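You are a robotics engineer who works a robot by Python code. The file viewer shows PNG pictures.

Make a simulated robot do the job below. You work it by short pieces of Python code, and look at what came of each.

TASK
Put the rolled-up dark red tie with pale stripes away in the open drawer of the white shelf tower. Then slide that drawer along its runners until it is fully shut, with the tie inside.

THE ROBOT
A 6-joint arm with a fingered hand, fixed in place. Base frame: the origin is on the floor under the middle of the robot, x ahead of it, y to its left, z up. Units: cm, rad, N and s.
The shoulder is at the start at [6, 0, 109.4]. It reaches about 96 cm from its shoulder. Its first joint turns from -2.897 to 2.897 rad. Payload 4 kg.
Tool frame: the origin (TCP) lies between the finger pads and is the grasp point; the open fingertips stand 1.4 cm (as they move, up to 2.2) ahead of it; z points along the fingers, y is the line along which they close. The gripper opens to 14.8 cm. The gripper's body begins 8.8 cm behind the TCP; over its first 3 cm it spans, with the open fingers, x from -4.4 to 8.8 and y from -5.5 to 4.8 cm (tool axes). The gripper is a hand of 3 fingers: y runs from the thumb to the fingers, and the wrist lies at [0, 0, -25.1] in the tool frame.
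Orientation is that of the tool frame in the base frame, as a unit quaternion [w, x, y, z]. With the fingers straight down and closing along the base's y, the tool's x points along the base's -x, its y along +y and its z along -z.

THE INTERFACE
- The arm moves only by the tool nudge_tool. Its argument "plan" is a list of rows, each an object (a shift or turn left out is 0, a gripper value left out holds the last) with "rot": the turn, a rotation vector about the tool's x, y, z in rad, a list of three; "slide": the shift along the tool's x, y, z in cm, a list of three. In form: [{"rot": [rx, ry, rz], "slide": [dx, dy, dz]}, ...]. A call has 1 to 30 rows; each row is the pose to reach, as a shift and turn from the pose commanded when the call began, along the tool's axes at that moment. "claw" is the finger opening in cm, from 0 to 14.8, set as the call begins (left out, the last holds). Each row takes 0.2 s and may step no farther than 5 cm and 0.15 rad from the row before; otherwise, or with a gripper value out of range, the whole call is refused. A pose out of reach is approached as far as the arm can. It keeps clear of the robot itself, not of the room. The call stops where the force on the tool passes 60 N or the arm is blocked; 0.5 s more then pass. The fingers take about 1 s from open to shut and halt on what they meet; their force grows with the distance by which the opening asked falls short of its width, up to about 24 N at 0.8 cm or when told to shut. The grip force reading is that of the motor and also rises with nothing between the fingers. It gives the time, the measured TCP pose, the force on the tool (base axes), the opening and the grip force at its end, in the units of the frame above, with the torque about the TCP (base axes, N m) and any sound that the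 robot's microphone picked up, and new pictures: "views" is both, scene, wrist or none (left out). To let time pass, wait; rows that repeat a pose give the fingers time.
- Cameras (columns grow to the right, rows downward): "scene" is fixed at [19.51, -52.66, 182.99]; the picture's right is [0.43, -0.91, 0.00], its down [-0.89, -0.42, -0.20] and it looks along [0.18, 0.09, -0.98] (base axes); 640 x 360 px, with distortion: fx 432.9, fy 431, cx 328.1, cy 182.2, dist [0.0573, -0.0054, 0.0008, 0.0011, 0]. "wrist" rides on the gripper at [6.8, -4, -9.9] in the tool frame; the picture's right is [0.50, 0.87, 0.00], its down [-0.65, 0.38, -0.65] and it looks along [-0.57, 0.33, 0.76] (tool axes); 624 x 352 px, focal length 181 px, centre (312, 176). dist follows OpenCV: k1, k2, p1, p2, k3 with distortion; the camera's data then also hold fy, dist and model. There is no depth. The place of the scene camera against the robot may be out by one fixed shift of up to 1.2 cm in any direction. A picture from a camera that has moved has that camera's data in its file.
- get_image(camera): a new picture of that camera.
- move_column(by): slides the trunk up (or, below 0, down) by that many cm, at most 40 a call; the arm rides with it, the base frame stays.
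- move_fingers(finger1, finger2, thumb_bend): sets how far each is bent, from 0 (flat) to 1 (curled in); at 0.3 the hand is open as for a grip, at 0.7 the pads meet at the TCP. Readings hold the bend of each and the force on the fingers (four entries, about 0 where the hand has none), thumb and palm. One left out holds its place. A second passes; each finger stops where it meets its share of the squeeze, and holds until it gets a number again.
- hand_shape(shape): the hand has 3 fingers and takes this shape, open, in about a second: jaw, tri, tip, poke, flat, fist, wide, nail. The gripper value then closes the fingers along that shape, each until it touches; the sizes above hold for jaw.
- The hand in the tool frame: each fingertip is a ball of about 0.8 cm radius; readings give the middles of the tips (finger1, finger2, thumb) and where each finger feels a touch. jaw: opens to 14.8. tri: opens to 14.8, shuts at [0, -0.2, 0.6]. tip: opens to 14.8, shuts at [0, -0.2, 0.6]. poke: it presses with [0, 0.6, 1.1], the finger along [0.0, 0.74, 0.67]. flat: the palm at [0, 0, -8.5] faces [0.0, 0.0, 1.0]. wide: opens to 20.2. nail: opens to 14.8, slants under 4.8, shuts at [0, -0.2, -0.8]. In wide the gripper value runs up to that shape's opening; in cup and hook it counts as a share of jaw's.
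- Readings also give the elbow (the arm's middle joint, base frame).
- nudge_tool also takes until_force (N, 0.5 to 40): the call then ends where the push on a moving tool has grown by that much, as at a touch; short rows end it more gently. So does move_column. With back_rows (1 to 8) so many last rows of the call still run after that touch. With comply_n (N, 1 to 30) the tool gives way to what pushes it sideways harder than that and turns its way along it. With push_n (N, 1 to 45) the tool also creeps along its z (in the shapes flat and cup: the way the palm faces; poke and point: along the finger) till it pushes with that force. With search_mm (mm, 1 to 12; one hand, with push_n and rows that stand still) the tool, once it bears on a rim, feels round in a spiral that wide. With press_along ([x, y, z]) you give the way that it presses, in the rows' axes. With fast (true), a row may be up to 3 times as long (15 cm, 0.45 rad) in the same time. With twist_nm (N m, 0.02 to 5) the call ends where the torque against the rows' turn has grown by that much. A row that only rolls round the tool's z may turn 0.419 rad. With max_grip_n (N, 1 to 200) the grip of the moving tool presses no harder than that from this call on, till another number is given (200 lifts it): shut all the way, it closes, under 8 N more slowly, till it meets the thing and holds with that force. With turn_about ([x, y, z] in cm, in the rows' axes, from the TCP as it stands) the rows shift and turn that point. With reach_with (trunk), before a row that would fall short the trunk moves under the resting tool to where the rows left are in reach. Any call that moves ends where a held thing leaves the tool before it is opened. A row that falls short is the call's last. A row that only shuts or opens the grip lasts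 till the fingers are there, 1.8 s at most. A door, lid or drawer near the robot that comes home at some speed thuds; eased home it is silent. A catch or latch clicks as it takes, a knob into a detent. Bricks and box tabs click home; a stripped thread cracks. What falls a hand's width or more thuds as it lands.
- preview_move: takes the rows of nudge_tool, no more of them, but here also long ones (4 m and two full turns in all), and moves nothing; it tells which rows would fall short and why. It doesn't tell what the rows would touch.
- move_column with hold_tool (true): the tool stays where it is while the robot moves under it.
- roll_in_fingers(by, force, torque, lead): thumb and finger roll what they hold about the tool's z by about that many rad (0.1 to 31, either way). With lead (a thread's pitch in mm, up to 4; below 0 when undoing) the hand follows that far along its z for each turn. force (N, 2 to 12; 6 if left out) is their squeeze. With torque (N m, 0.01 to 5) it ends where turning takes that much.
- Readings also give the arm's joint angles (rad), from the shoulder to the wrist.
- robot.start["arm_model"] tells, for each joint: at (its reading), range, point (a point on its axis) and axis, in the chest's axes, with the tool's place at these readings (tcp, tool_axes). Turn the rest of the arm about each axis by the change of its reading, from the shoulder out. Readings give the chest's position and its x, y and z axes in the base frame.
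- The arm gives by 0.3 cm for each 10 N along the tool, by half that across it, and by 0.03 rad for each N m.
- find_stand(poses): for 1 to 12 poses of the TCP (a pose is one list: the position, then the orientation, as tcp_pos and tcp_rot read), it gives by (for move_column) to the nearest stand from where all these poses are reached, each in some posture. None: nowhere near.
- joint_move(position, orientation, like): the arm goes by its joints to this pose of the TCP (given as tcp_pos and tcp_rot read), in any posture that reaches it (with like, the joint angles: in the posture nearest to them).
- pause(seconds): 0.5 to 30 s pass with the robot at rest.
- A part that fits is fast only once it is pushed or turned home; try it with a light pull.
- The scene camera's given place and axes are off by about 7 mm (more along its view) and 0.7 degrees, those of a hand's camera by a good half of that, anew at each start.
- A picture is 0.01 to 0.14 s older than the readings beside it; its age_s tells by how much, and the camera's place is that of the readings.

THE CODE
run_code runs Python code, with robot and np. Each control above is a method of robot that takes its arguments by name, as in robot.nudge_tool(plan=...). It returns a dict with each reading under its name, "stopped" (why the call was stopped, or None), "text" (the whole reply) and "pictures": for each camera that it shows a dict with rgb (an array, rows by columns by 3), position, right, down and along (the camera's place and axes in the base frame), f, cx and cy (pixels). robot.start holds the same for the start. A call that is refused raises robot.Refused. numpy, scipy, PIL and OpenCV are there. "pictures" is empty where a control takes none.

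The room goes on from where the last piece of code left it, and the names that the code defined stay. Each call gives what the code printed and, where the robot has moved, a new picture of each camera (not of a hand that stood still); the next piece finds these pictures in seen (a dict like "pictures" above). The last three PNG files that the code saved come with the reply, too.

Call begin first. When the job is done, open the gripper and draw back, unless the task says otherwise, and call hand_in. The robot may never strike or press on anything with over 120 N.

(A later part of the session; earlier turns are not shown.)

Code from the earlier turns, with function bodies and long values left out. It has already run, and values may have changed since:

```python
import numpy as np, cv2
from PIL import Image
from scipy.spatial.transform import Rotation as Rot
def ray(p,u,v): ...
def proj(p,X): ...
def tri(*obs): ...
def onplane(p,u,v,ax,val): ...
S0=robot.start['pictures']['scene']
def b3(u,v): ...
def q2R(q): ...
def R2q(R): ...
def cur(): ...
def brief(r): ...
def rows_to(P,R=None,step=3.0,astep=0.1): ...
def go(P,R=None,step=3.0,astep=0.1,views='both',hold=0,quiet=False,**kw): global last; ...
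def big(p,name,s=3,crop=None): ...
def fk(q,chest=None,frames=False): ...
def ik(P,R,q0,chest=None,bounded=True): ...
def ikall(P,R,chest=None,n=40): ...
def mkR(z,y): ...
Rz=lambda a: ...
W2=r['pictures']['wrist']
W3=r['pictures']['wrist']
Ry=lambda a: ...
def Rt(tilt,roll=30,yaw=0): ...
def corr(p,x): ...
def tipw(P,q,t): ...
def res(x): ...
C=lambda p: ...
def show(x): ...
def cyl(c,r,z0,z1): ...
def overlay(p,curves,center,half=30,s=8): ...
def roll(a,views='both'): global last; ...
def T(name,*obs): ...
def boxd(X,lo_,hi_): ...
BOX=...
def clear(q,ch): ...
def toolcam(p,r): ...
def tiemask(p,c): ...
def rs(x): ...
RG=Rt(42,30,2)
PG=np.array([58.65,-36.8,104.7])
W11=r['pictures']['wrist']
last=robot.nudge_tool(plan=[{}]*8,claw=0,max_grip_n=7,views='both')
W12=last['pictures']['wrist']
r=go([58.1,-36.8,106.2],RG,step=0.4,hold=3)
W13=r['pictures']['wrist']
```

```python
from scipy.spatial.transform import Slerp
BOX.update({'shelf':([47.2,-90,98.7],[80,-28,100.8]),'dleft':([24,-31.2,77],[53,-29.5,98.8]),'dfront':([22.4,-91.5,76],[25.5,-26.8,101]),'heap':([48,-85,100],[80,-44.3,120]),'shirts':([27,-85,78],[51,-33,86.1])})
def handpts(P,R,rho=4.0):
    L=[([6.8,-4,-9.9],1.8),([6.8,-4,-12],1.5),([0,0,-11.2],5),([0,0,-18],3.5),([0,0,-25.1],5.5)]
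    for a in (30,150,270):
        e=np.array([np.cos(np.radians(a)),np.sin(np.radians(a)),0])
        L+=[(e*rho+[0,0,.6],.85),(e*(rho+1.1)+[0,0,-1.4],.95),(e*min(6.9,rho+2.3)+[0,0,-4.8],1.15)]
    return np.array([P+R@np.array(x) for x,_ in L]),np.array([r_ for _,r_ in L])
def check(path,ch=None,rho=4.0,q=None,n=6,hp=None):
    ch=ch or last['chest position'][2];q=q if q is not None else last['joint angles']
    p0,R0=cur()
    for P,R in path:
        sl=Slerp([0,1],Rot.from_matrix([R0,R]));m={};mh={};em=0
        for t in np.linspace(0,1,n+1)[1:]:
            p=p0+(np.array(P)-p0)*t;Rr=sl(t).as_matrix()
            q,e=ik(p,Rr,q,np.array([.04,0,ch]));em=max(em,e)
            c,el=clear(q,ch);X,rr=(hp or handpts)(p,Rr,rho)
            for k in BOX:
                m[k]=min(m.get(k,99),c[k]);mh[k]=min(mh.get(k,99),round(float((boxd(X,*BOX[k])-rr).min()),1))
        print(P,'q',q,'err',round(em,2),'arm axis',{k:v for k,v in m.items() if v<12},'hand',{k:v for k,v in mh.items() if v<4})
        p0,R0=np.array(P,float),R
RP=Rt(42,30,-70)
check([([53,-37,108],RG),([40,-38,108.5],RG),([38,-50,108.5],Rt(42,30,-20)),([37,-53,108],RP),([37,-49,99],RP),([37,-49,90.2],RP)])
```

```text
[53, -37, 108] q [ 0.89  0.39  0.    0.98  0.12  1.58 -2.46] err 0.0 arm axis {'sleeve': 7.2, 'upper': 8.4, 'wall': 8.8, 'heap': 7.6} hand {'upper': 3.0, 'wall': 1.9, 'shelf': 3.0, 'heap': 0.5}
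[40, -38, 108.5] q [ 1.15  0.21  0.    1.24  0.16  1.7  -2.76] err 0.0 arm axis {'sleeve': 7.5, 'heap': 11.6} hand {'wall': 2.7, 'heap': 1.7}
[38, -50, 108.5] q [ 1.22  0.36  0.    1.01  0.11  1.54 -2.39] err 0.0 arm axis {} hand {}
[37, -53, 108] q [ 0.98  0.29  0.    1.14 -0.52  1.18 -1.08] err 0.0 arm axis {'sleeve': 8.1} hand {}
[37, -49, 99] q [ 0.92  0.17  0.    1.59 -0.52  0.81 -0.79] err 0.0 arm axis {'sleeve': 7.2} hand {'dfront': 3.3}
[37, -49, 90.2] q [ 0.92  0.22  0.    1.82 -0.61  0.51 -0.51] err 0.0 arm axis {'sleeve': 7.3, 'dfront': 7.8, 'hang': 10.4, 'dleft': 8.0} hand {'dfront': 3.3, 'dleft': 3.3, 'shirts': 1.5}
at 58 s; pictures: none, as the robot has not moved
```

```python
r=go([53,-36.8,107.7],RG,step=1.0,views='none')
if not r['stopped']:
    r=go([40,-38,108.5],RG,step=1.3,hold=2)
    W14=r['pictures']['wrist'];big(r['pictures']['scene'],'s14.png')
```

```text
{'stopped': None, 'clock': 59.6, 'tcp_pos': [53.32, -36.69, 107.67], 'tcp_rot': [0.343, 0.224, 0.907, 0.097], 'force': [0.7, 0.0, 0.0], 'torque': [-0.03, 0.0, 0.01], 'gripper_width': 6.1, 'grip_force': 7.3, 'finger forces': [4.7, 2.1, 0.0, 0.0, 3.2, 0.0], 'joint angles': [0.883, 0.386, 0.0, 0.995, 0.119, 1.56, -2.45], 'elbow': [17.47, -13.98, 116.64], 'trunk travel left (down, up)': [-25.0, 34.0]}
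{'stopped': None, 'clock': 62.3, 'tcp_pos': [39.91, -38.0, 108.43], 'tcp_rot': [0.346, 0.225, 0.905, 0.1], 'force': [-0.6, 0.5, -1.7], 'torque': [0.01, -0.01, -0.01], 'gripper_width': 6.1, 'grip_force': 7.3, 'finger forces': [4.4, 2.2, 0.0, 0.0, 3.1, 0.1], 'joint angles': [1.155, 0.204, 0.0, 1.246, 0.171, 1.693, -2.77], 'elbow': [10.66, -10.35, 119.46], 'trunk travel left (down, up)': [-25.0, 34.0]}
at 62 s; pictures: scene, wrist, s14.png
```

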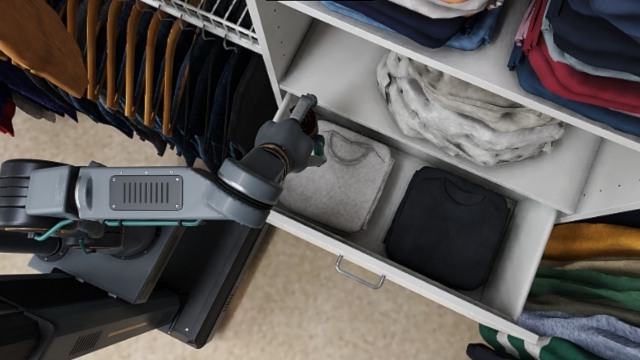

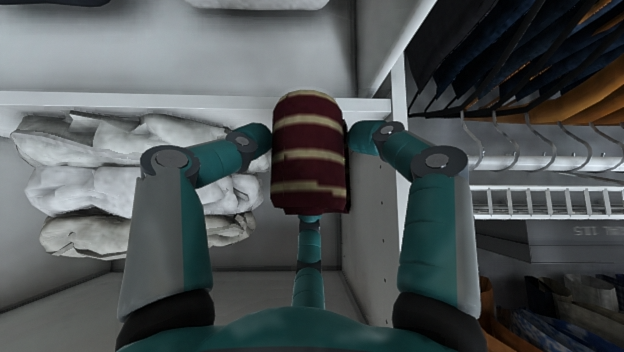

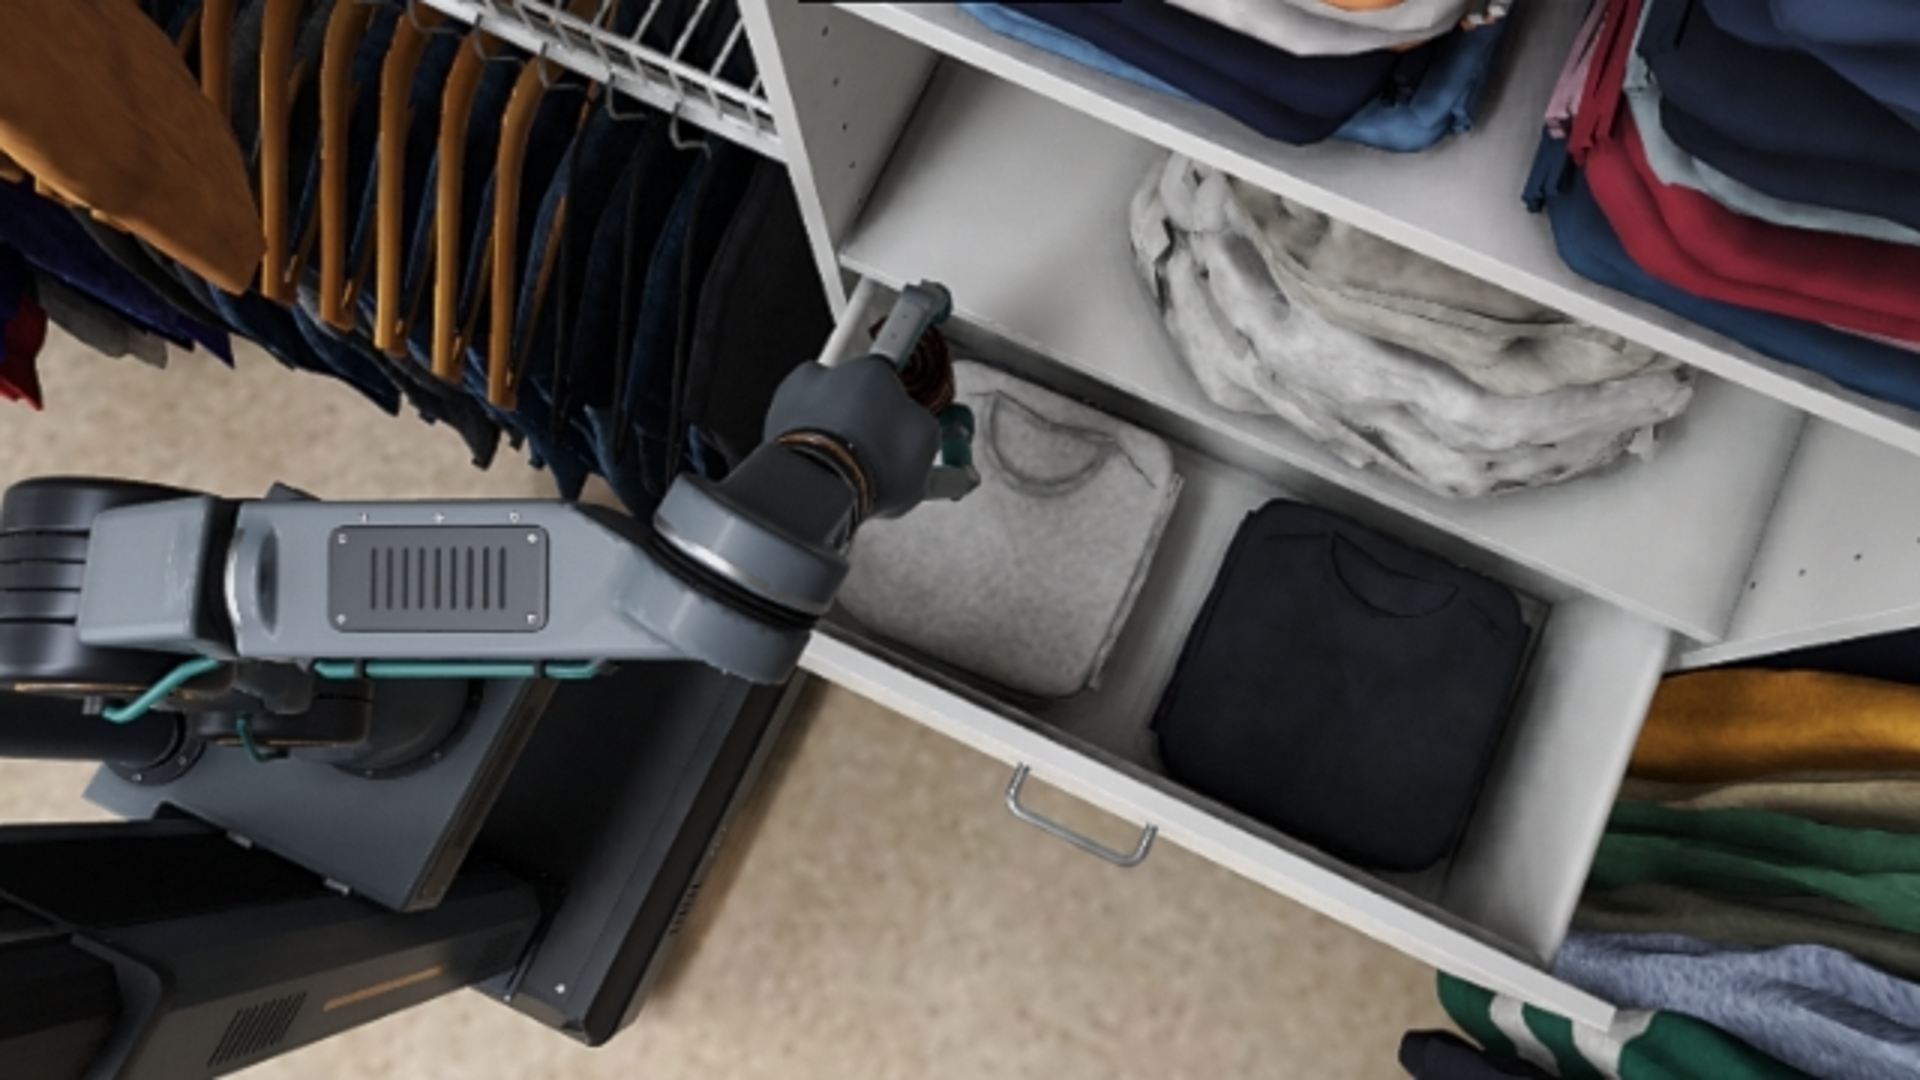

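```python
r=go([38,-50,108.5],Rt(42,30,-20),step=1.5,astep=.05,views='none')
if not r['stopped']: r=go([37.5,-53,108],RP,step=1.5,astep=.06,views='none')
if not r['stopped']: r=go([37.5,-48.5,99],RP,step=1.0,hold=2,until_force=5)
W15=r['pictures']['wrist'];S15=r['pictures']['scene'];big(S15,'s15.png');big(W15,'w15.png')
```

```text
{'stopped': None, 'clock': 65.1, 'tcp_pos': [37.84, -50.17, 108.55], 'tcp_rot': [0.36, 0.393, 0.846, 0.03], 'force': [-0.1, 0.2, -0.6], 'torque': [0.0, 0.0, -0.02], 'gripper_width': 6.1, 'grip_force': 7.4, 'finger forces': [4.7, 1.7, 0.1, 0.0, 3.5, 0.0], 'joint angles': [1.222, 0.358, 0.0, 1.014, 0.117, 1.532, -2.396], 'elbow': [12.06, -16.41, 117.19], 'trunk travel left (down, up)': [-25.0, 34.0]}
{'stopped': None, 'clock': 68.6, 'tcp_pos': [37.71, -52.69, 108.03], 'tcp_rot': [0.334, 0.715, 0.601, -0.125], 'force': [0.7, 0.4, -2.1], 'torque': [0.0, -0.03, -0.05], 'gripper_width': 6.1, 'grip_force': 7.0, 'finger forces': [4.6, 1.5, 0.0, 0.1, 3.6, 0.1], 'joint angles': [0.958, 0.291, 0.0, 1.126, -0.539, 1.201, -1.072], 'elbow': [14.71, -12.06, 118.28], 'trunk travel left (down, up)': [-25.0, 34.0]}
{'stopped': None, 'clock': 74.0, 'tcp_pos': [37.38, -48.65, 98.9], 'tcp_rot': [0.336, 0.716, 0.6, -0.12], 'force': [0.5, 1.0, -0.5], 'torque': [-0.01, -0.03, 0.01], 'gripper_width': 6.09, 'grip_force': 7.1, 'finger forces': [4.4, 1.8, 0.0, 0.0, 3.7, 0.1], 'joint angles': [0.909, 0.171, 0.0, 1.59, -0.532, 0.815, -0.773], 'elbow': [12.28, -8.09, 120.06], 'trunk travel left (down, up)': [-25.0, 34.0]}
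at 74 s; pictures: scene, wrist, s15.png, w15.png
```

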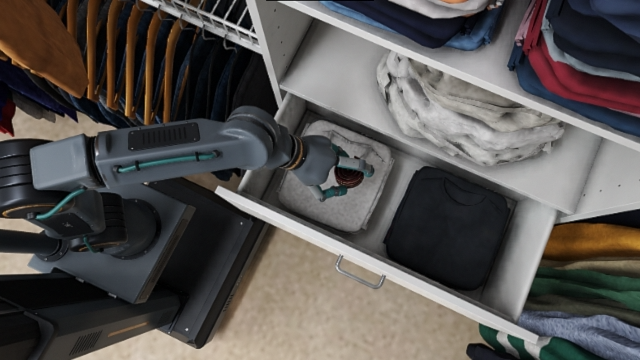

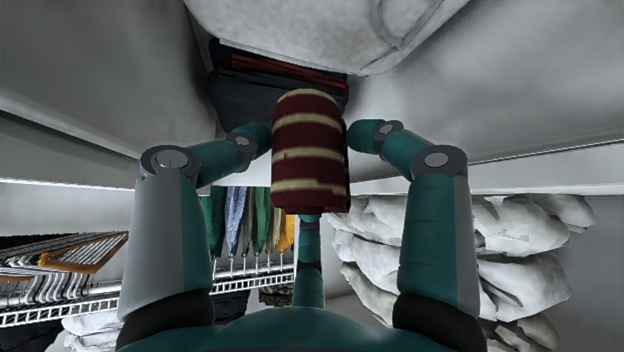

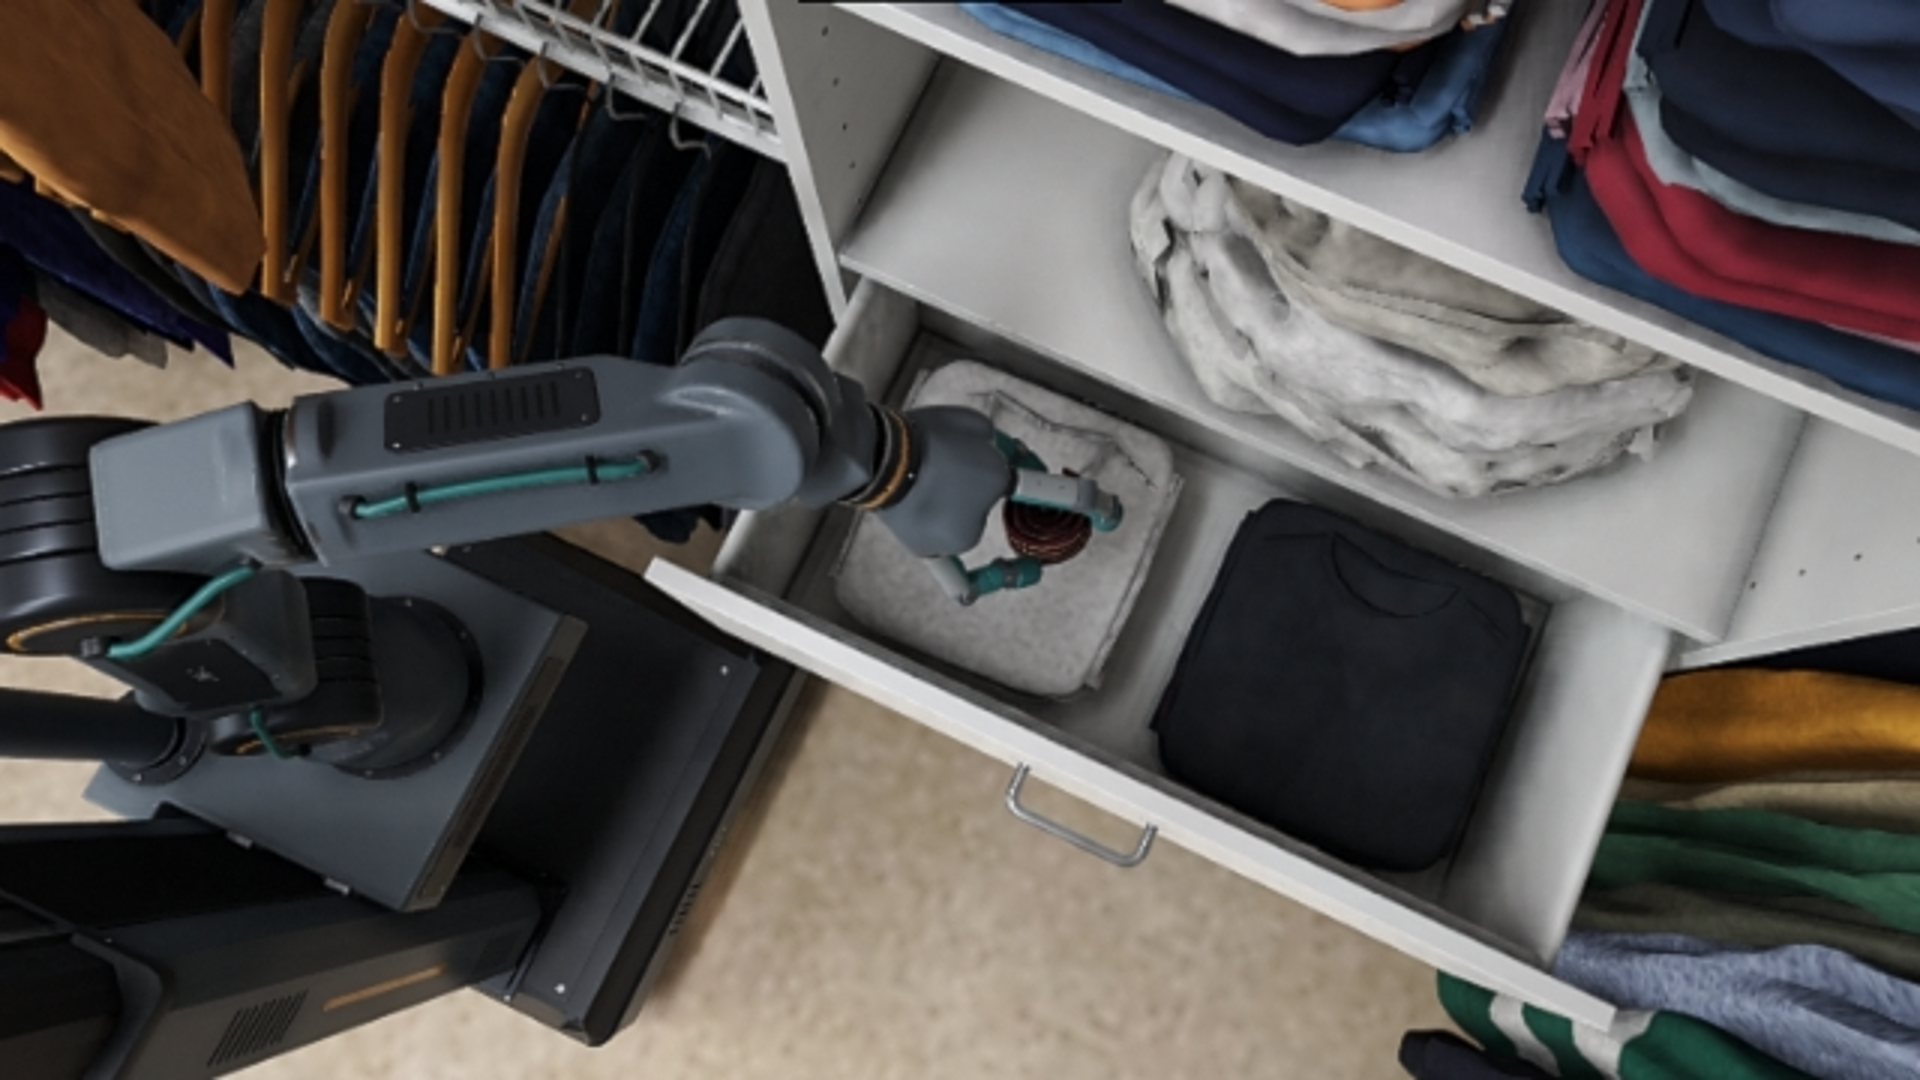

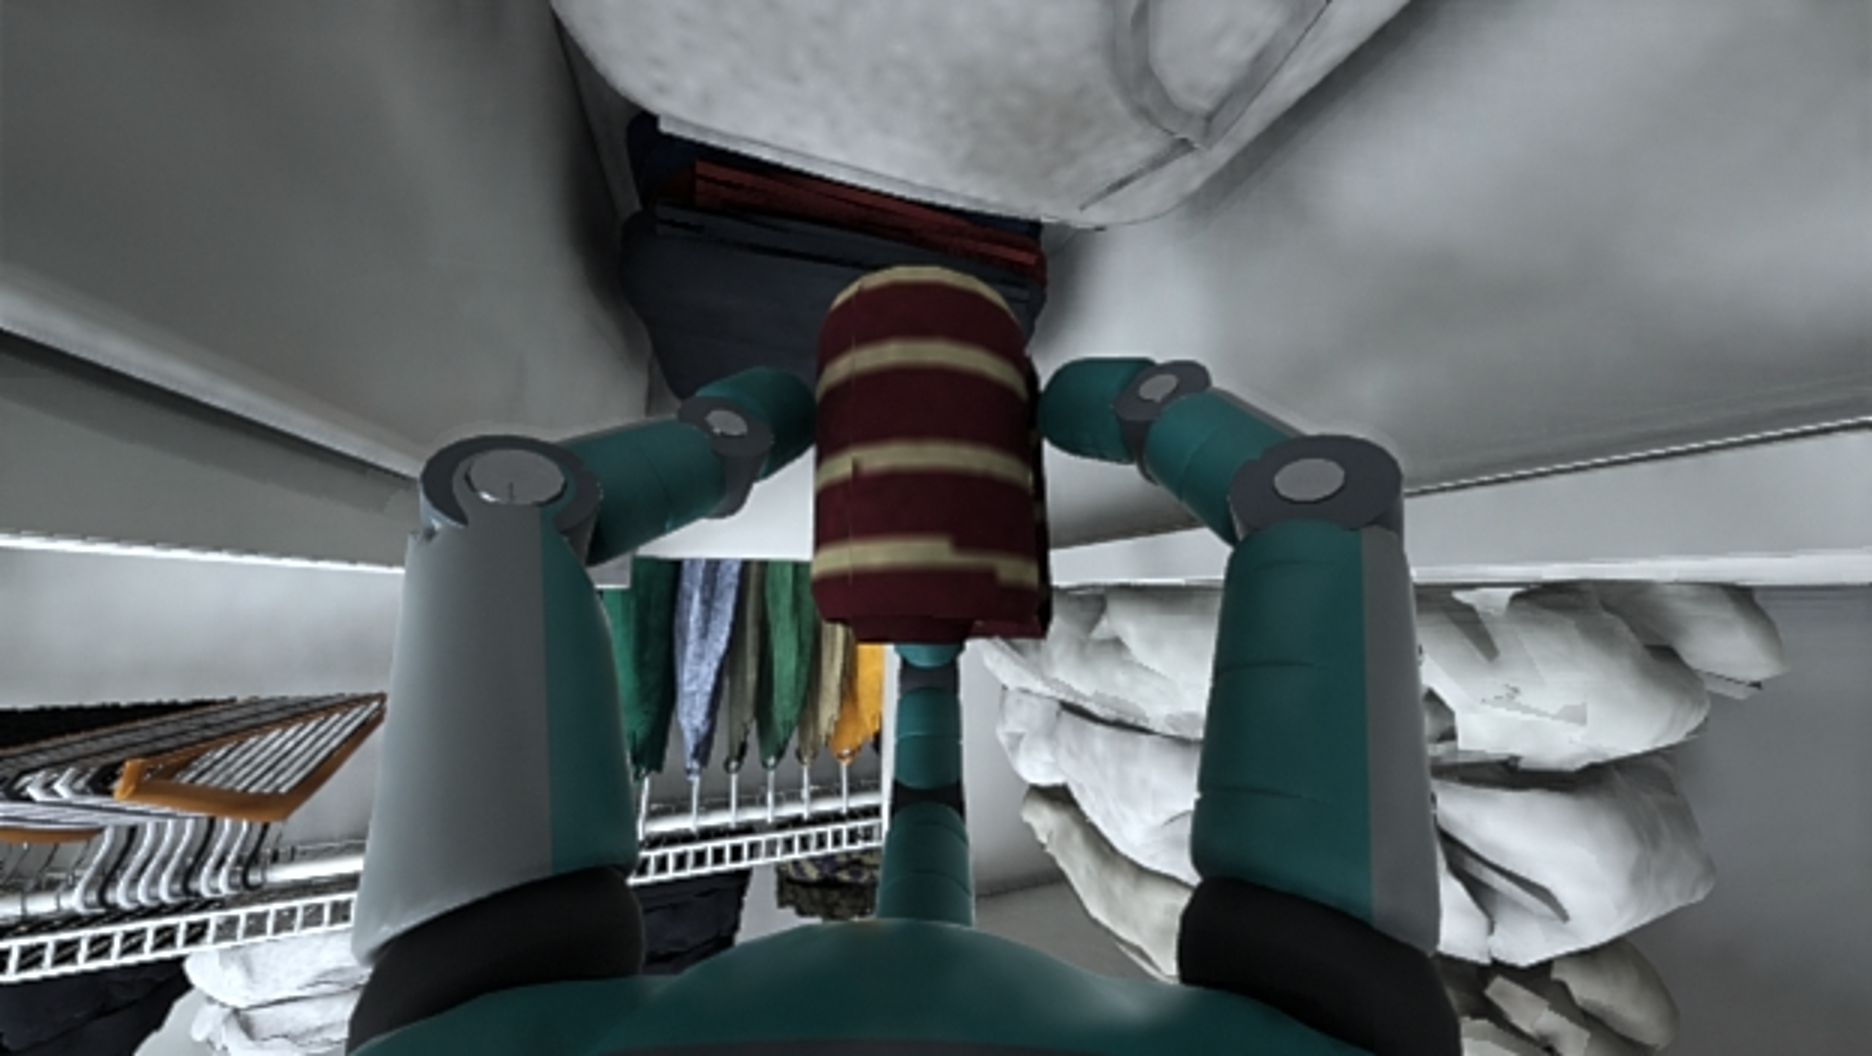

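```python
r=go([37.8,-47.5,92.2],RP,step=0.7,hold=2,until_force=4,views='none')
print(r.get('mean force'))
if not r['stopped']:
    r=go([37.8,-47.5,88.8],RP,step=0.15,until_force=2.5)
    print(r['text'])
    big(r['pictures']['wrist'],'w16.png')
```

```text
{'stopped': None, 'clock': 77.2, 'tcp_pos': [37.76, -47.42, 92.43], 'tcp_rot': [0.336, 0.716, 0.6, -0.12], 'force': [0.0, -0.3, -0.6], 'torque': [0.01, 0.04, -0.03], 'gripper_width': 6.09, 'grip_force': 6.7, 'finger forces': [4.2, 1.5, 0.0, 0.0, 3.7, 0.1], 'joint angles': [0.885, 0.182, 0.0, 1.787, -0.609, 0.599, -0.539], 'elbow': [12.81, -8.22, 119.83], 'trunk travel left (down, up)': [-25.0, 34.0]}
[-0.18, -0.02, -0.87]
{'stopped': "stopped in row 24: the force on the tool changed by as much as was asked; the commanded pose now lies on the row's line, as far along as the tool got", 'clock': 82.6, 'tcp_pos': [37.8, -47.67, 89.34], 'tcp_rot': [0.337, 0.715, 0.6, -0.125], 'force': [0.4, -0.2, 0.2], 'torque': [0.02, 0.02, 0.0], 'gripper_width': 6.09, 'grip_force': 6.8, 'finger forces': [4.7, 1.8, 0.1, 0.0, 3.6, 0.1], 'joint angles': [0.881, 0.209, 0.0, 1.857, -0.703, 0.499, -0.387], 'elbow': [13.69, -9.23, 119.3], 'trunk travel left (down, up)': [-25.0, 34.0]}
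clock: 82.6
tcp_pos: [37.8, -47.67, 89.34]
tcp_rot: [0.337, 0.715, 0.6, -0.125]
force: [0.4, -0.2, 0.2]
torque: [0.02, 0.02, 0.0]
gripper_width: 6.09
grip_force: 6.8
shape: jaw
bend: [0.55, 0.53, 0.54]
finger forces: [4.7, 1.8, 0.1, 0.0, 3.6, 0.1]
fingertips: [[3.09, 1.83, 0.58], [-3.32, 2.01, 0.5], [-0.01, -3.53, 0.47]]
touch: [[2.73, 1.43, 0.69], [-2.98, 2.11, -0.05], [0.17, -3.03, 0.57]]
joint angles: [0.881, 0.209, 0.0, 1.857, -0.703, 0.499, -0.387]
elbow: [13.69, -9.23, 119.3]
joints allow a turn about the tool's z of: [3.316, -2.618]
trunk travel left (down, up): [-25.0, 34.0]
chest position: [0.02, -0.01, 81.86]
chest axes: [[1.0, 0.0, 0.0001], [0.0, 1.0, 0.0002], [-0.0001, -0.0002, 1.0]]
stopped in row 24: the force on the tool changed by as much as was asked; the commanded pose now lies on the row's line, as far along as the tool got
at 83 s; pictures: scene, wrist, w16.png
```

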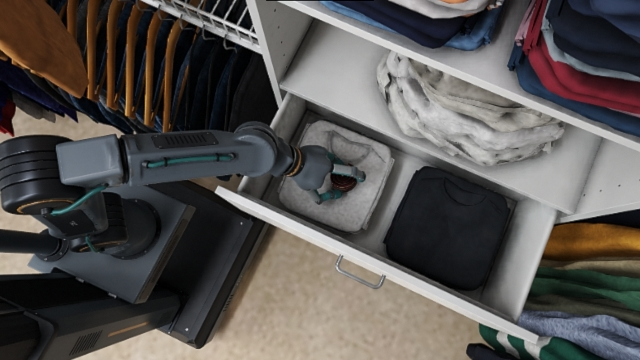

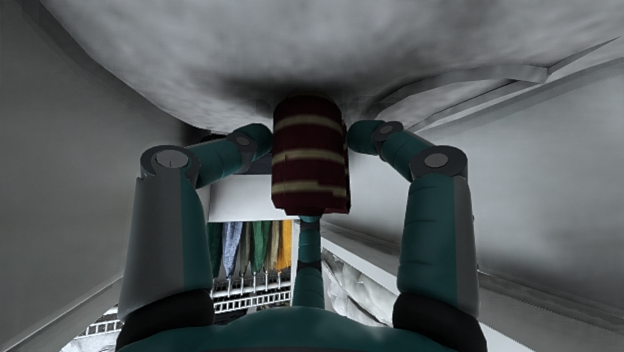

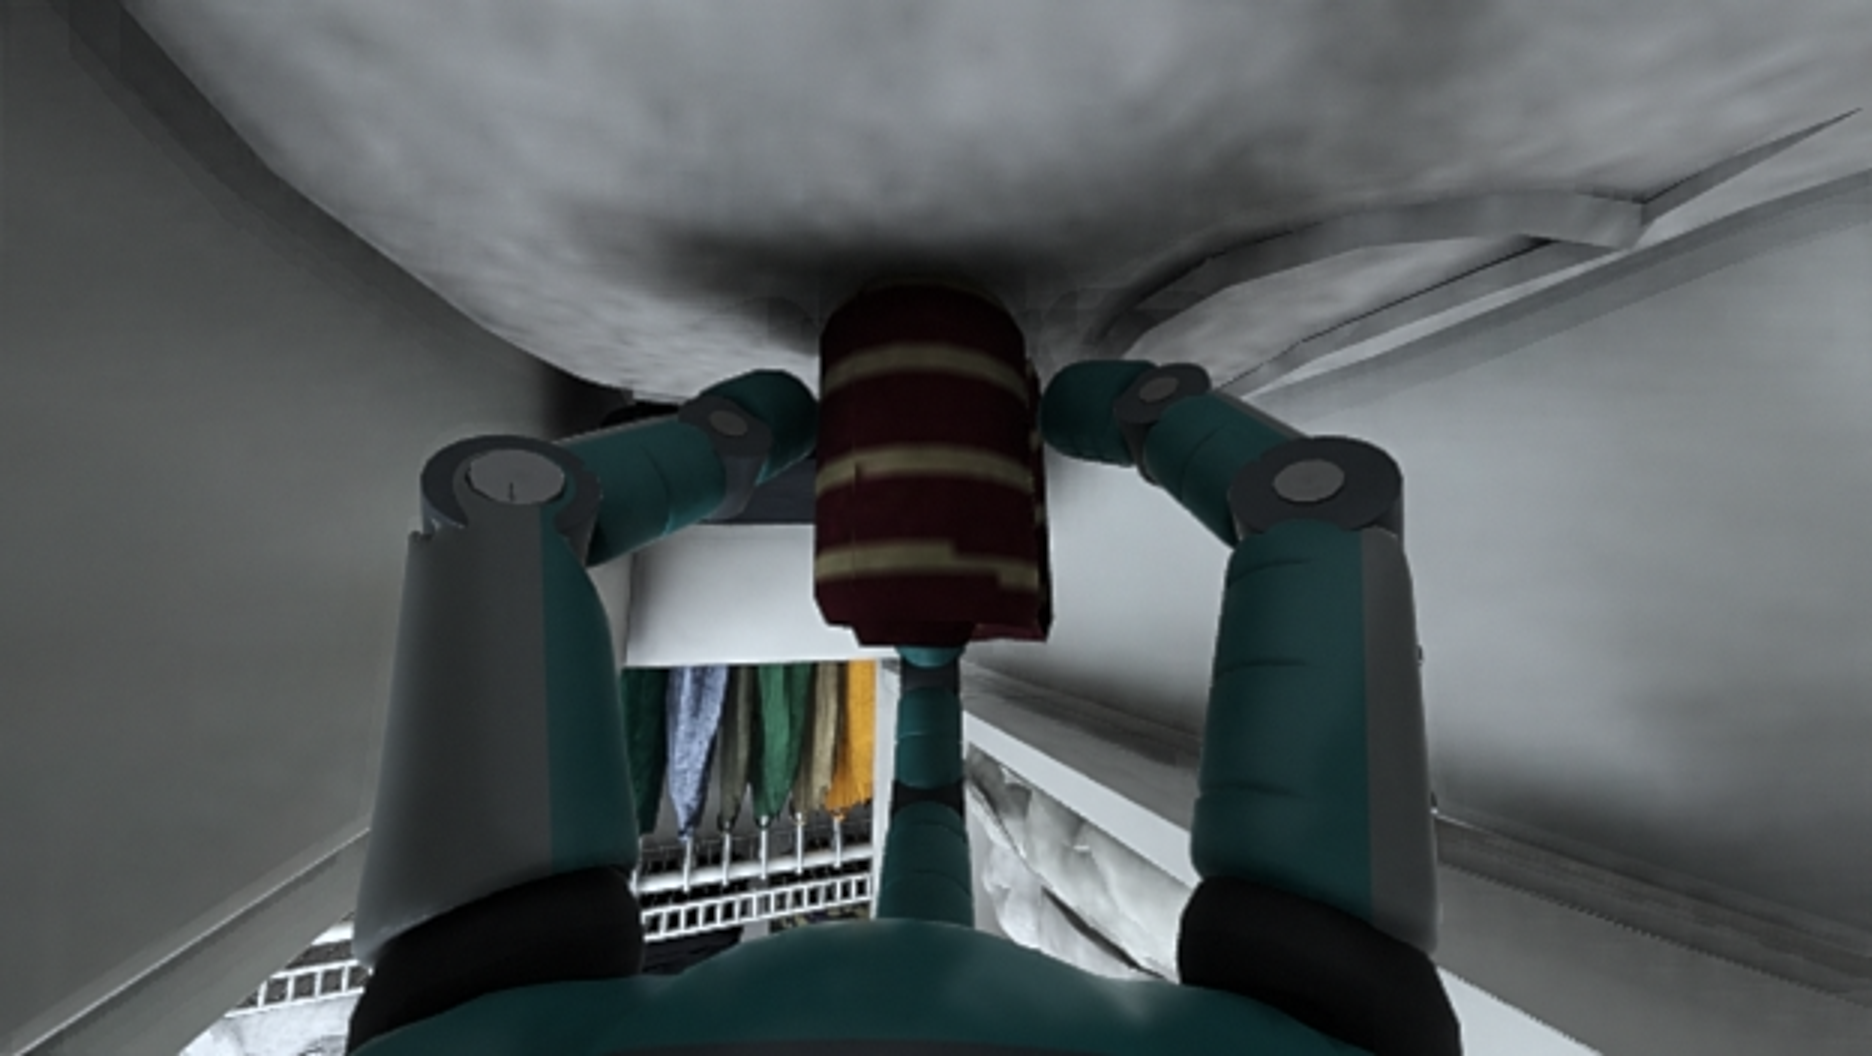

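```python
last=robot.pause(seconds=0.6);print(last.get('mean force'),last['force'])
for c in (6.8,8.0,9.6):
    last=robot.nudge_tool(plan=[{}]*3,claw=c,views='both' if c>9 else 'none');brief(last)
big(last['pictures']['wrist'],'w17.png')
```

```text
[-0.29, -0.37, 0.84] [-0.3, 0.7, 0.5]
{'stopped': None, 'clock': 84.5, 'tcp_pos': [37.8, -47.69, 89.31], 'tcp_rot': [0.338, 0.715, 0.599, -0.126], 'force': [-0.5, -0.5, -0.2], 'torque': [0.0, -0.01, 0.01], 'gripper_width': 6.63, 'grip_force': 0.1, 'finger forces': [0.0, 0.2, 0.0, 0.0, 0.0, 0.0], 'joint angles': [0.881, 0.209, 0.0, 1.857, -0.705, 0.497, -0.384], 'elbow': [13.54, -9.27, 119.46], 'trunk travel left (down, up)': [-25.0, 34.0]}
{'stopped': None, 'clock': 85.7, 'tcp_pos': [37.8, -47.69, 89.32], 'tcp_rot': [0.338, 0.715, 0.599, -0.126], 'force': [-0.5, -0.4, 0.2], 'torque': [0.01, 0.01, -0.01], 'gripper_width': 7.97, 'grip_force': 0.0, 'finger forces': [0.0, 0.0, 0.0, 0.0, 0.1, 0.0], 'joint angles': [0.881, 0.209, 0.0, 1.857, -0.705, 0.497, -0.382], 'elbow': [13.59, -9.05, 119.28], 'trunk travel left (down, up)': [-25.0, 34.0]}
{'stopped': None, 'clock': 86.7, 'tcp_pos': [37.79, -47.69, 89.32], 'tcp_rot': [0.338, 0.715, 0.599, -0.126], 'force': [0.0, -0.2, 0.3], 'torque': [0.0, 0.05, 0.01], 'gripper_width': 9.59, 'grip_force': 0.0, 'finger forces': [0.1, 0.0, 0.0, 0.0, 0.1, 0.1], 'joint angles': [0.881, 0.209, 0.0, 1.857, -0.705, 0.497, -0.382], 'elbow': [13.59, -9.05, 119.28], 'trunk travel left (down, up)': [-25.0, 34.0]}
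at 87 s; pictures: scene, wrist, w17.png
```

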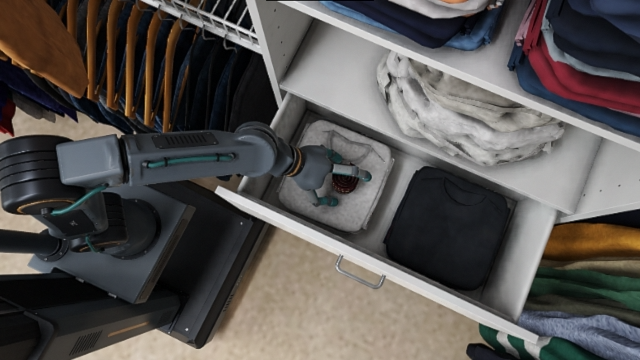

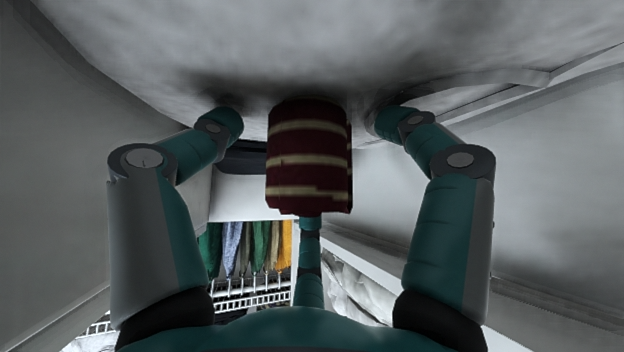

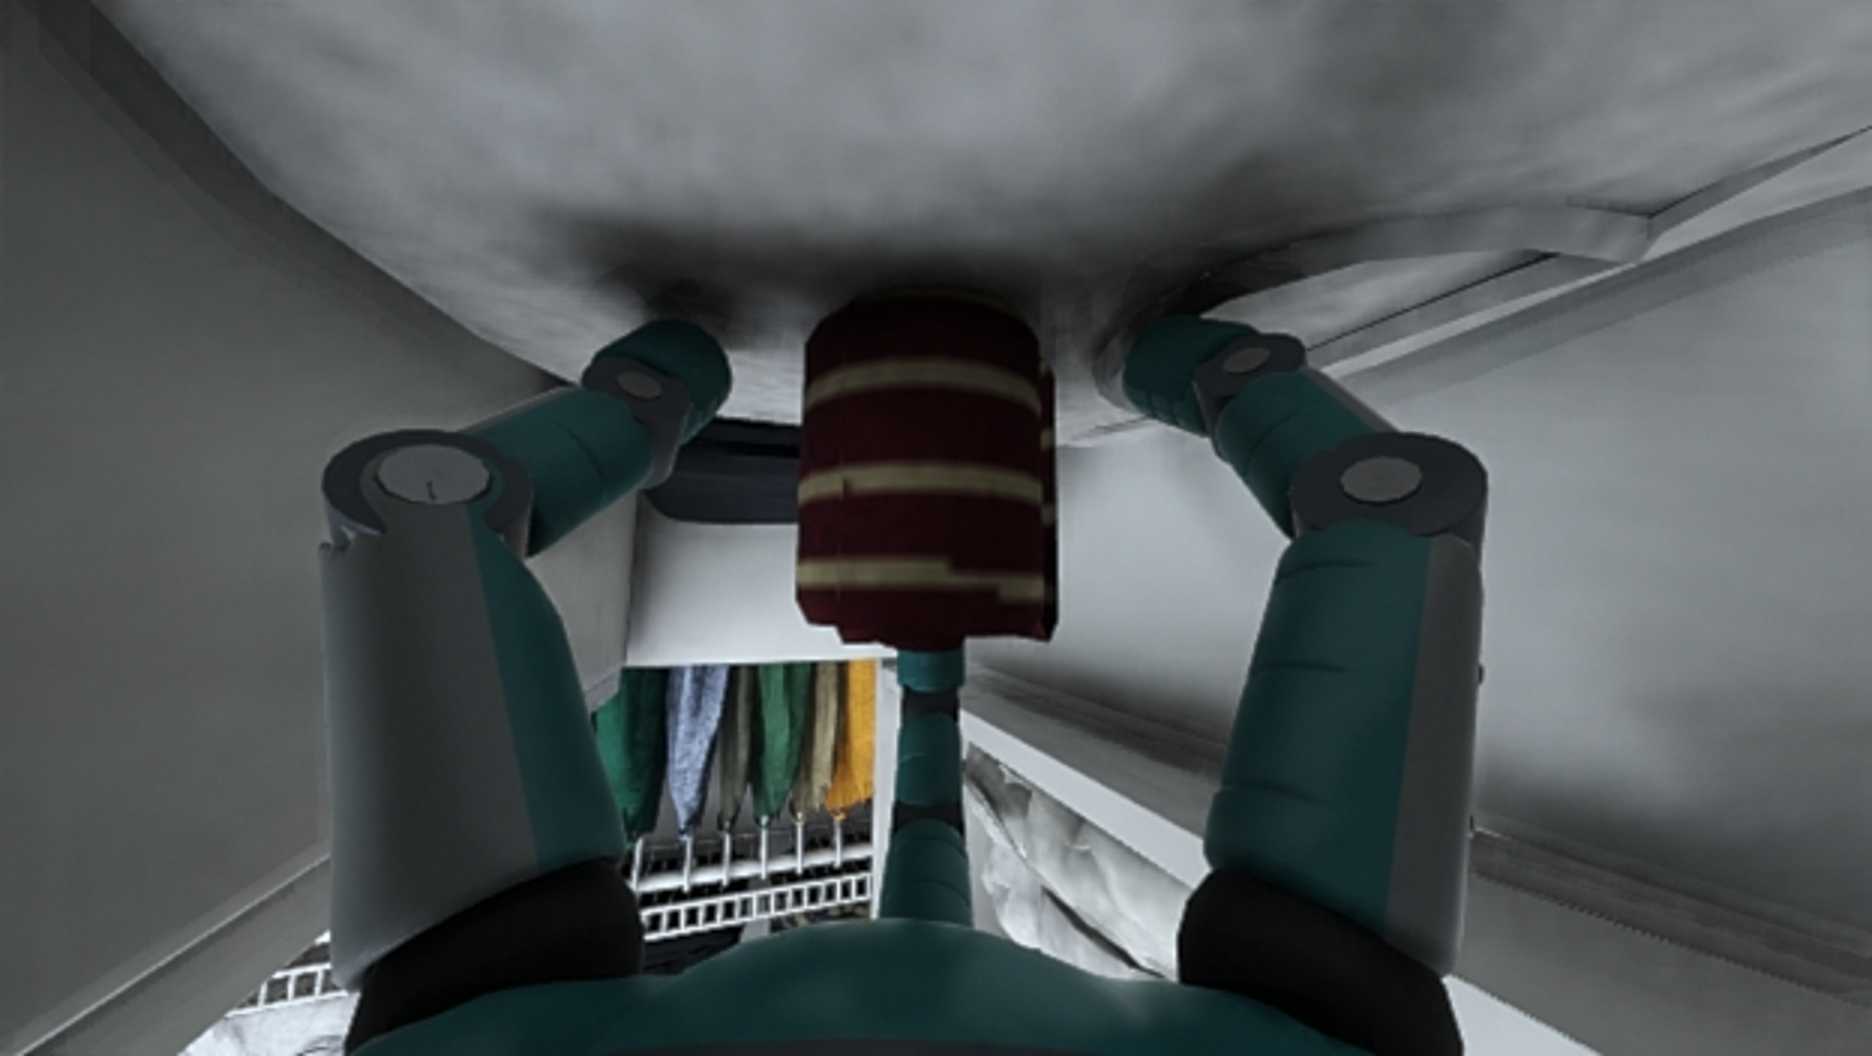

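```python
r=go([37.7,-47.6,96],RP,step=0.7,until_force=5,views='none')
if not r['stopped']: r=go([37,-54,110],RP,step=1.5,hold=2)
S18=r['pictures']['scene'];big(S18,'s18.png');W18=r['pictures']['wrist']
```

```text
{'stopped': None, 'clock': 89.9, 'tcp_pos': [37.64, -47.38, 95.92], 'tcp_rot': [0.334, 0.716, 0.601, -0.124], 'force': [-0.9, 0.2, -0.3], 'torque': [0.01, 0.03, 0.02], 'gripper_width': 9.59, 'grip_force': 0.2, 'finger forces': [0.0, 0.1, 0.0, 0.0, 0.0, 0.0], 'joint angles': [0.883, 0.162, 0.0, 1.702, -0.585, 0.716, -0.646], 'elbow': [12.38, -7.78, 119.96], 'trunk travel left (down, up)': [-25.0, 34.0]}
{'stopped': None, 'clock': 92.7, 'tcp_pos': [36.98, -54.1, 110.15], 'tcp_rot': [0.339, 0.715, 0.6, -0.12], 'force': [0.1, -0.1, 0.3], 'torque': [0.02, 0.05, -0.01], 'gripper_width': 9.59, 'grip_force': 0.0, 'finger forces': [0.0, 0.1, 0.1, 0.0, 0.0, 0.1], 'joint angles': [0.99, 0.328, 0.0, 1.004, -0.531, 1.288, -1.15], 'elbow': [14.77, -13.65, 117.76], 'trunk travel left (down, up)': [-25.0, 34.0]}
at 93 s; pictures: scene, wrist, s18.png
```

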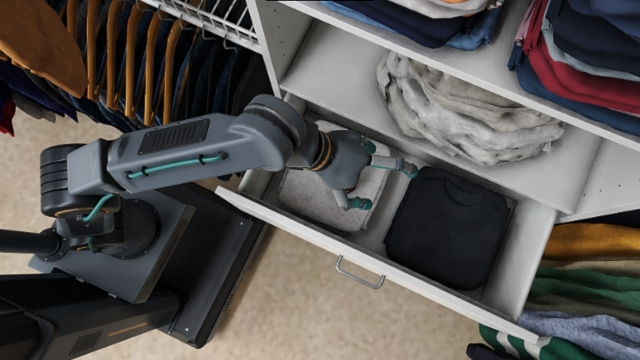

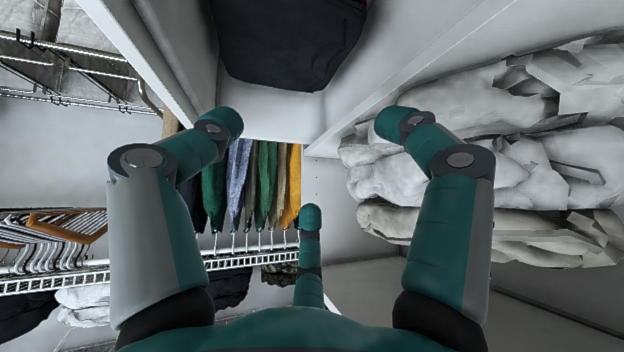

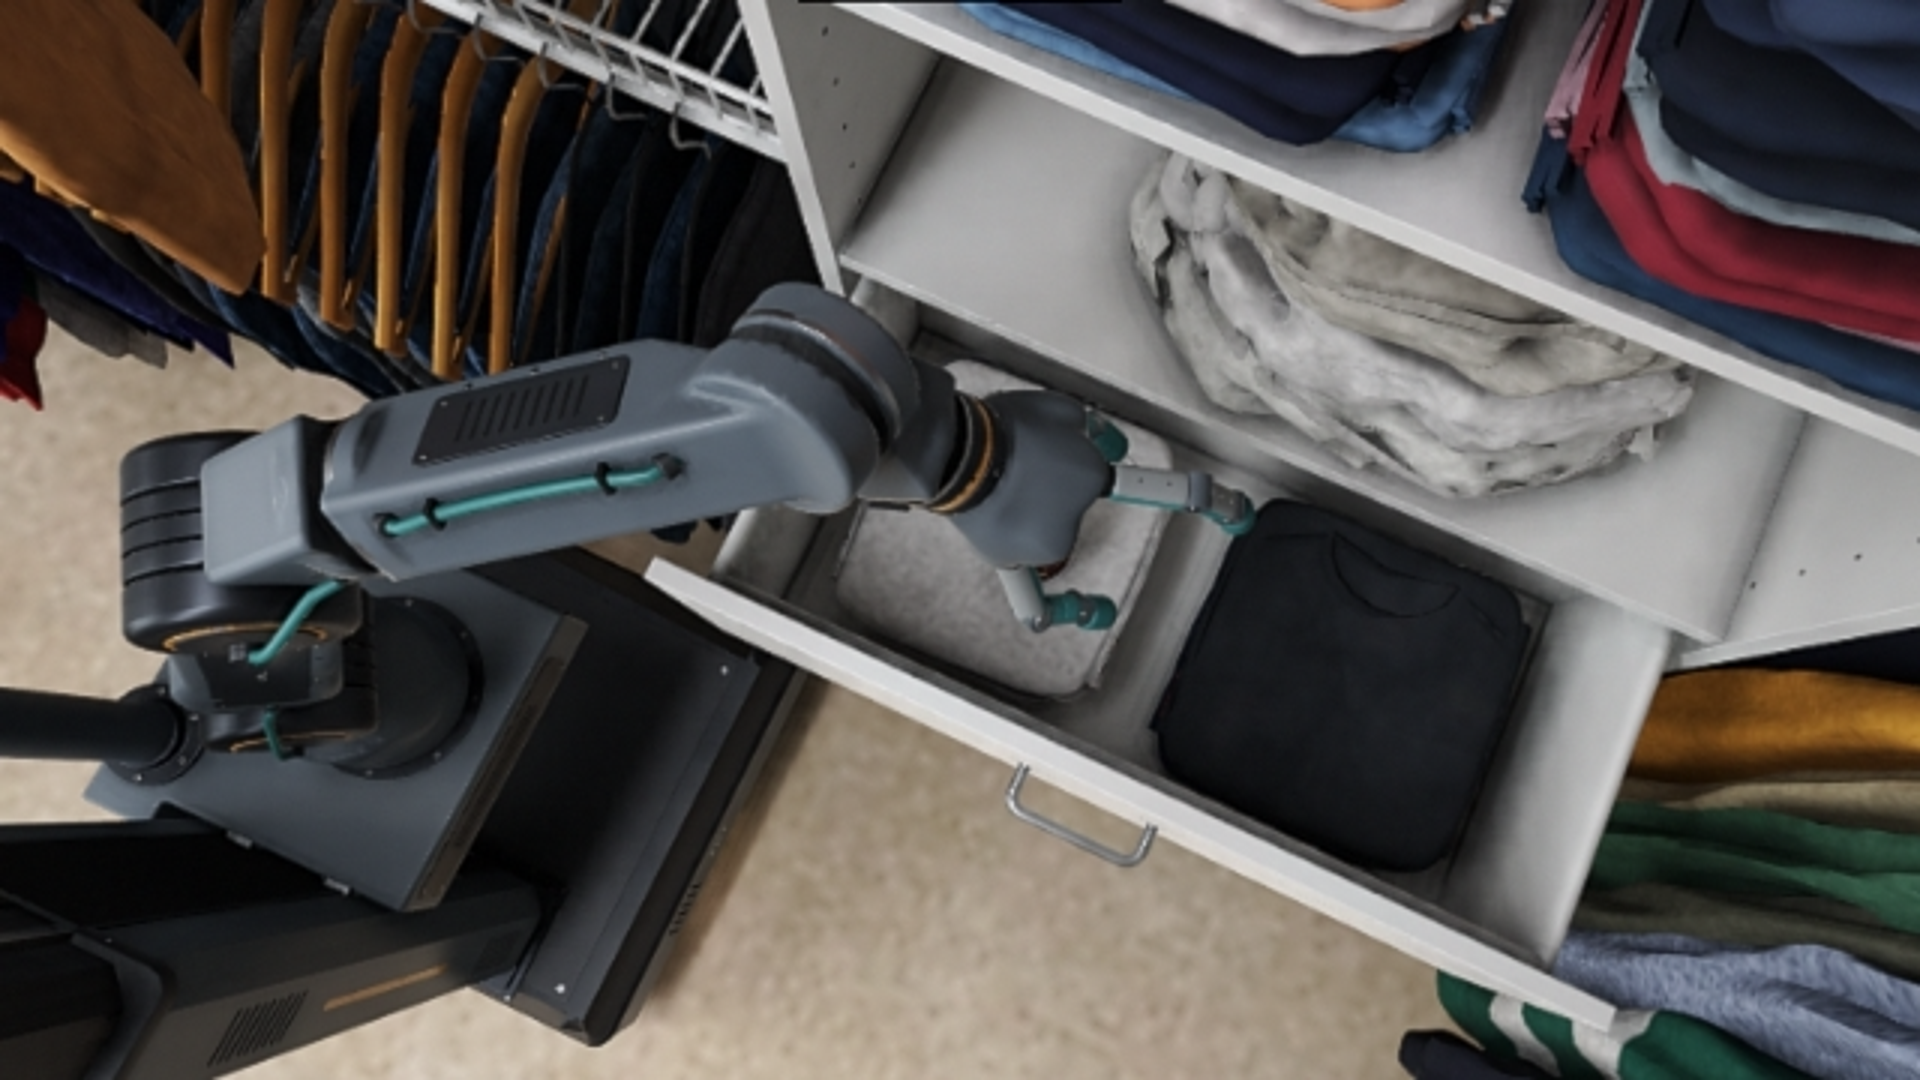

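```python
T('handle corner R',(W3,712,92),(S0,1137,860))
print('handle attach',[onplane(C(S0),*b3(u,v),0,22.6) for u,v in [(1152,827),(1022,765)]],[onplane(C(S0),*b3(u,v),2,z) for u,v in [(1137,860),(1012,805)] for z in (88,94)])
T('cart wheel',(W2,315,163),(W3,608,127))
T('cart handle',(W2,5,220),(W3,215,215))
print('cart',[onplane(C(W3),*b3(200,220),2,z) for z in (50,70,90)])
RC=Rt(68,210,-15)
path=[([33,-55,113],Rt(50,30,-45)),([33,-55,113],Rt(50,120,-45)),([33,-55,113],Rt(50,210,-45)),([24,-56,113],Rt(60,210,-25)),([13,-56,110],RC),([13,-56,97],RC),([19,-56,96.5],RC)]
check(path,rho=1)
b=BOX.pop('dfront');b2=BOX.pop('shirts')
check(path+[([45,-56,96.5],RC)],rho=1)
BOX['dfront']=b;BOX['shirts']=b2
```

```text
handle corner R [ 19.56 -63.75  87.96] [0.23, 0.23]
handle attach [array([ 22.6 , -65.32,  77.01]), array([ 22.6, -54. ,  79. ])] [array([ 19.73, -63.89,  88.  ]), array([ 19.7 , -63.15,  94.  ]), array([ 19.46, -54.36,  88.  ]), array([ 19.45, -54.22,  94.  ])]
cart wheel [ 23.55 -45.78 123.88] [7.41, 7.41]
cart handle [ 32.24 -34.33 137.64] [5.69, 5.69]
cart [array([ -14.63, -143.06,   50.  ]), array([  -4.58, -120.12,   70.  ]), array([  5.48, -97.19,  90.  ])]
[33, -55, 113] q [ 1.26  0.26  0.    1.09  0.1   1.19 -1.93] err 0.0 arm axis {'sleeve': 9.4} hand {}
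[33, -55, 113] q [ 1.26  0.26  0.    1.09  0.1   1.19 -0.35] err 0.0 arm axis {} hand {}
[33, -55, 113] q [1.26 0.26 0.   1.09 0.1  1.19 1.22] err 0.0 arm axis {} hand {}
[24, -56, 113] q [1.61 0.34 0.   1.1  0.52 1.55 0.39] err 0.0 arm axis {} hand {}
[13, -56, 110] q [ 1.87  0.47  0.    1.08  0.54  1.97 -0.12] err 0.0 arm axis {} hand {}
[13, -56, 97] q [ 1.87  0.5   0.    1.46  0.65  1.76 -0.39] err 0.0 arm axis {} hand {}
[19, -56, 96.5] q [ 1.76  0.46  0.    1.53  0.76  1.62 -0.33] err 0.0 arm axis {} hand {'dfront': 1.6}
[33, -55, 113] q [ 1.26  0.26  0.    1.09  0.1   1.19 -1.93] err 0.0 arm axis {'sleeve': 9.4} hand {}
[33, -55, 113] q [ 1.26  0.26  0.    1.09  0.1   1.19 -0.35] err 0.0 arm axis {} hand {}
[33, -55, 113] q [1.26 0.26 0.   1.09 0.1  1.19 1.22] err 0.0 arm axis {} hand {}
[24, -56, 113] q [1.61 0.34 0.   1.1  0.52 1.55 0.39] err 0.0 arm axis {} hand {}
[13, -56, 110] q [ 1.87  0.47  0.    1.08  0.54  1.97 -0.12] err 0.0 arm axis {} hand {}
[13, -56, 97] q [ 1.87  0.5   0.    1.46  0.65  1.76 -0.39] err 0.0 arm axis {} hand {}
[19, -56, 96.5] q [ 1.76  0.46  0.    1.53  0.76  1.62 -0.33] err 0.0 arm axis {} hand {}
[45, -56, 96.5] q [1.25 0.51 0.   1.45 1.09 1.07 0.03] err 0.0 arm axis {} hand {'shelf': 1.5, 'heap': 3.0}
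at 93 s; pictures: none, as the robot has not moved
```

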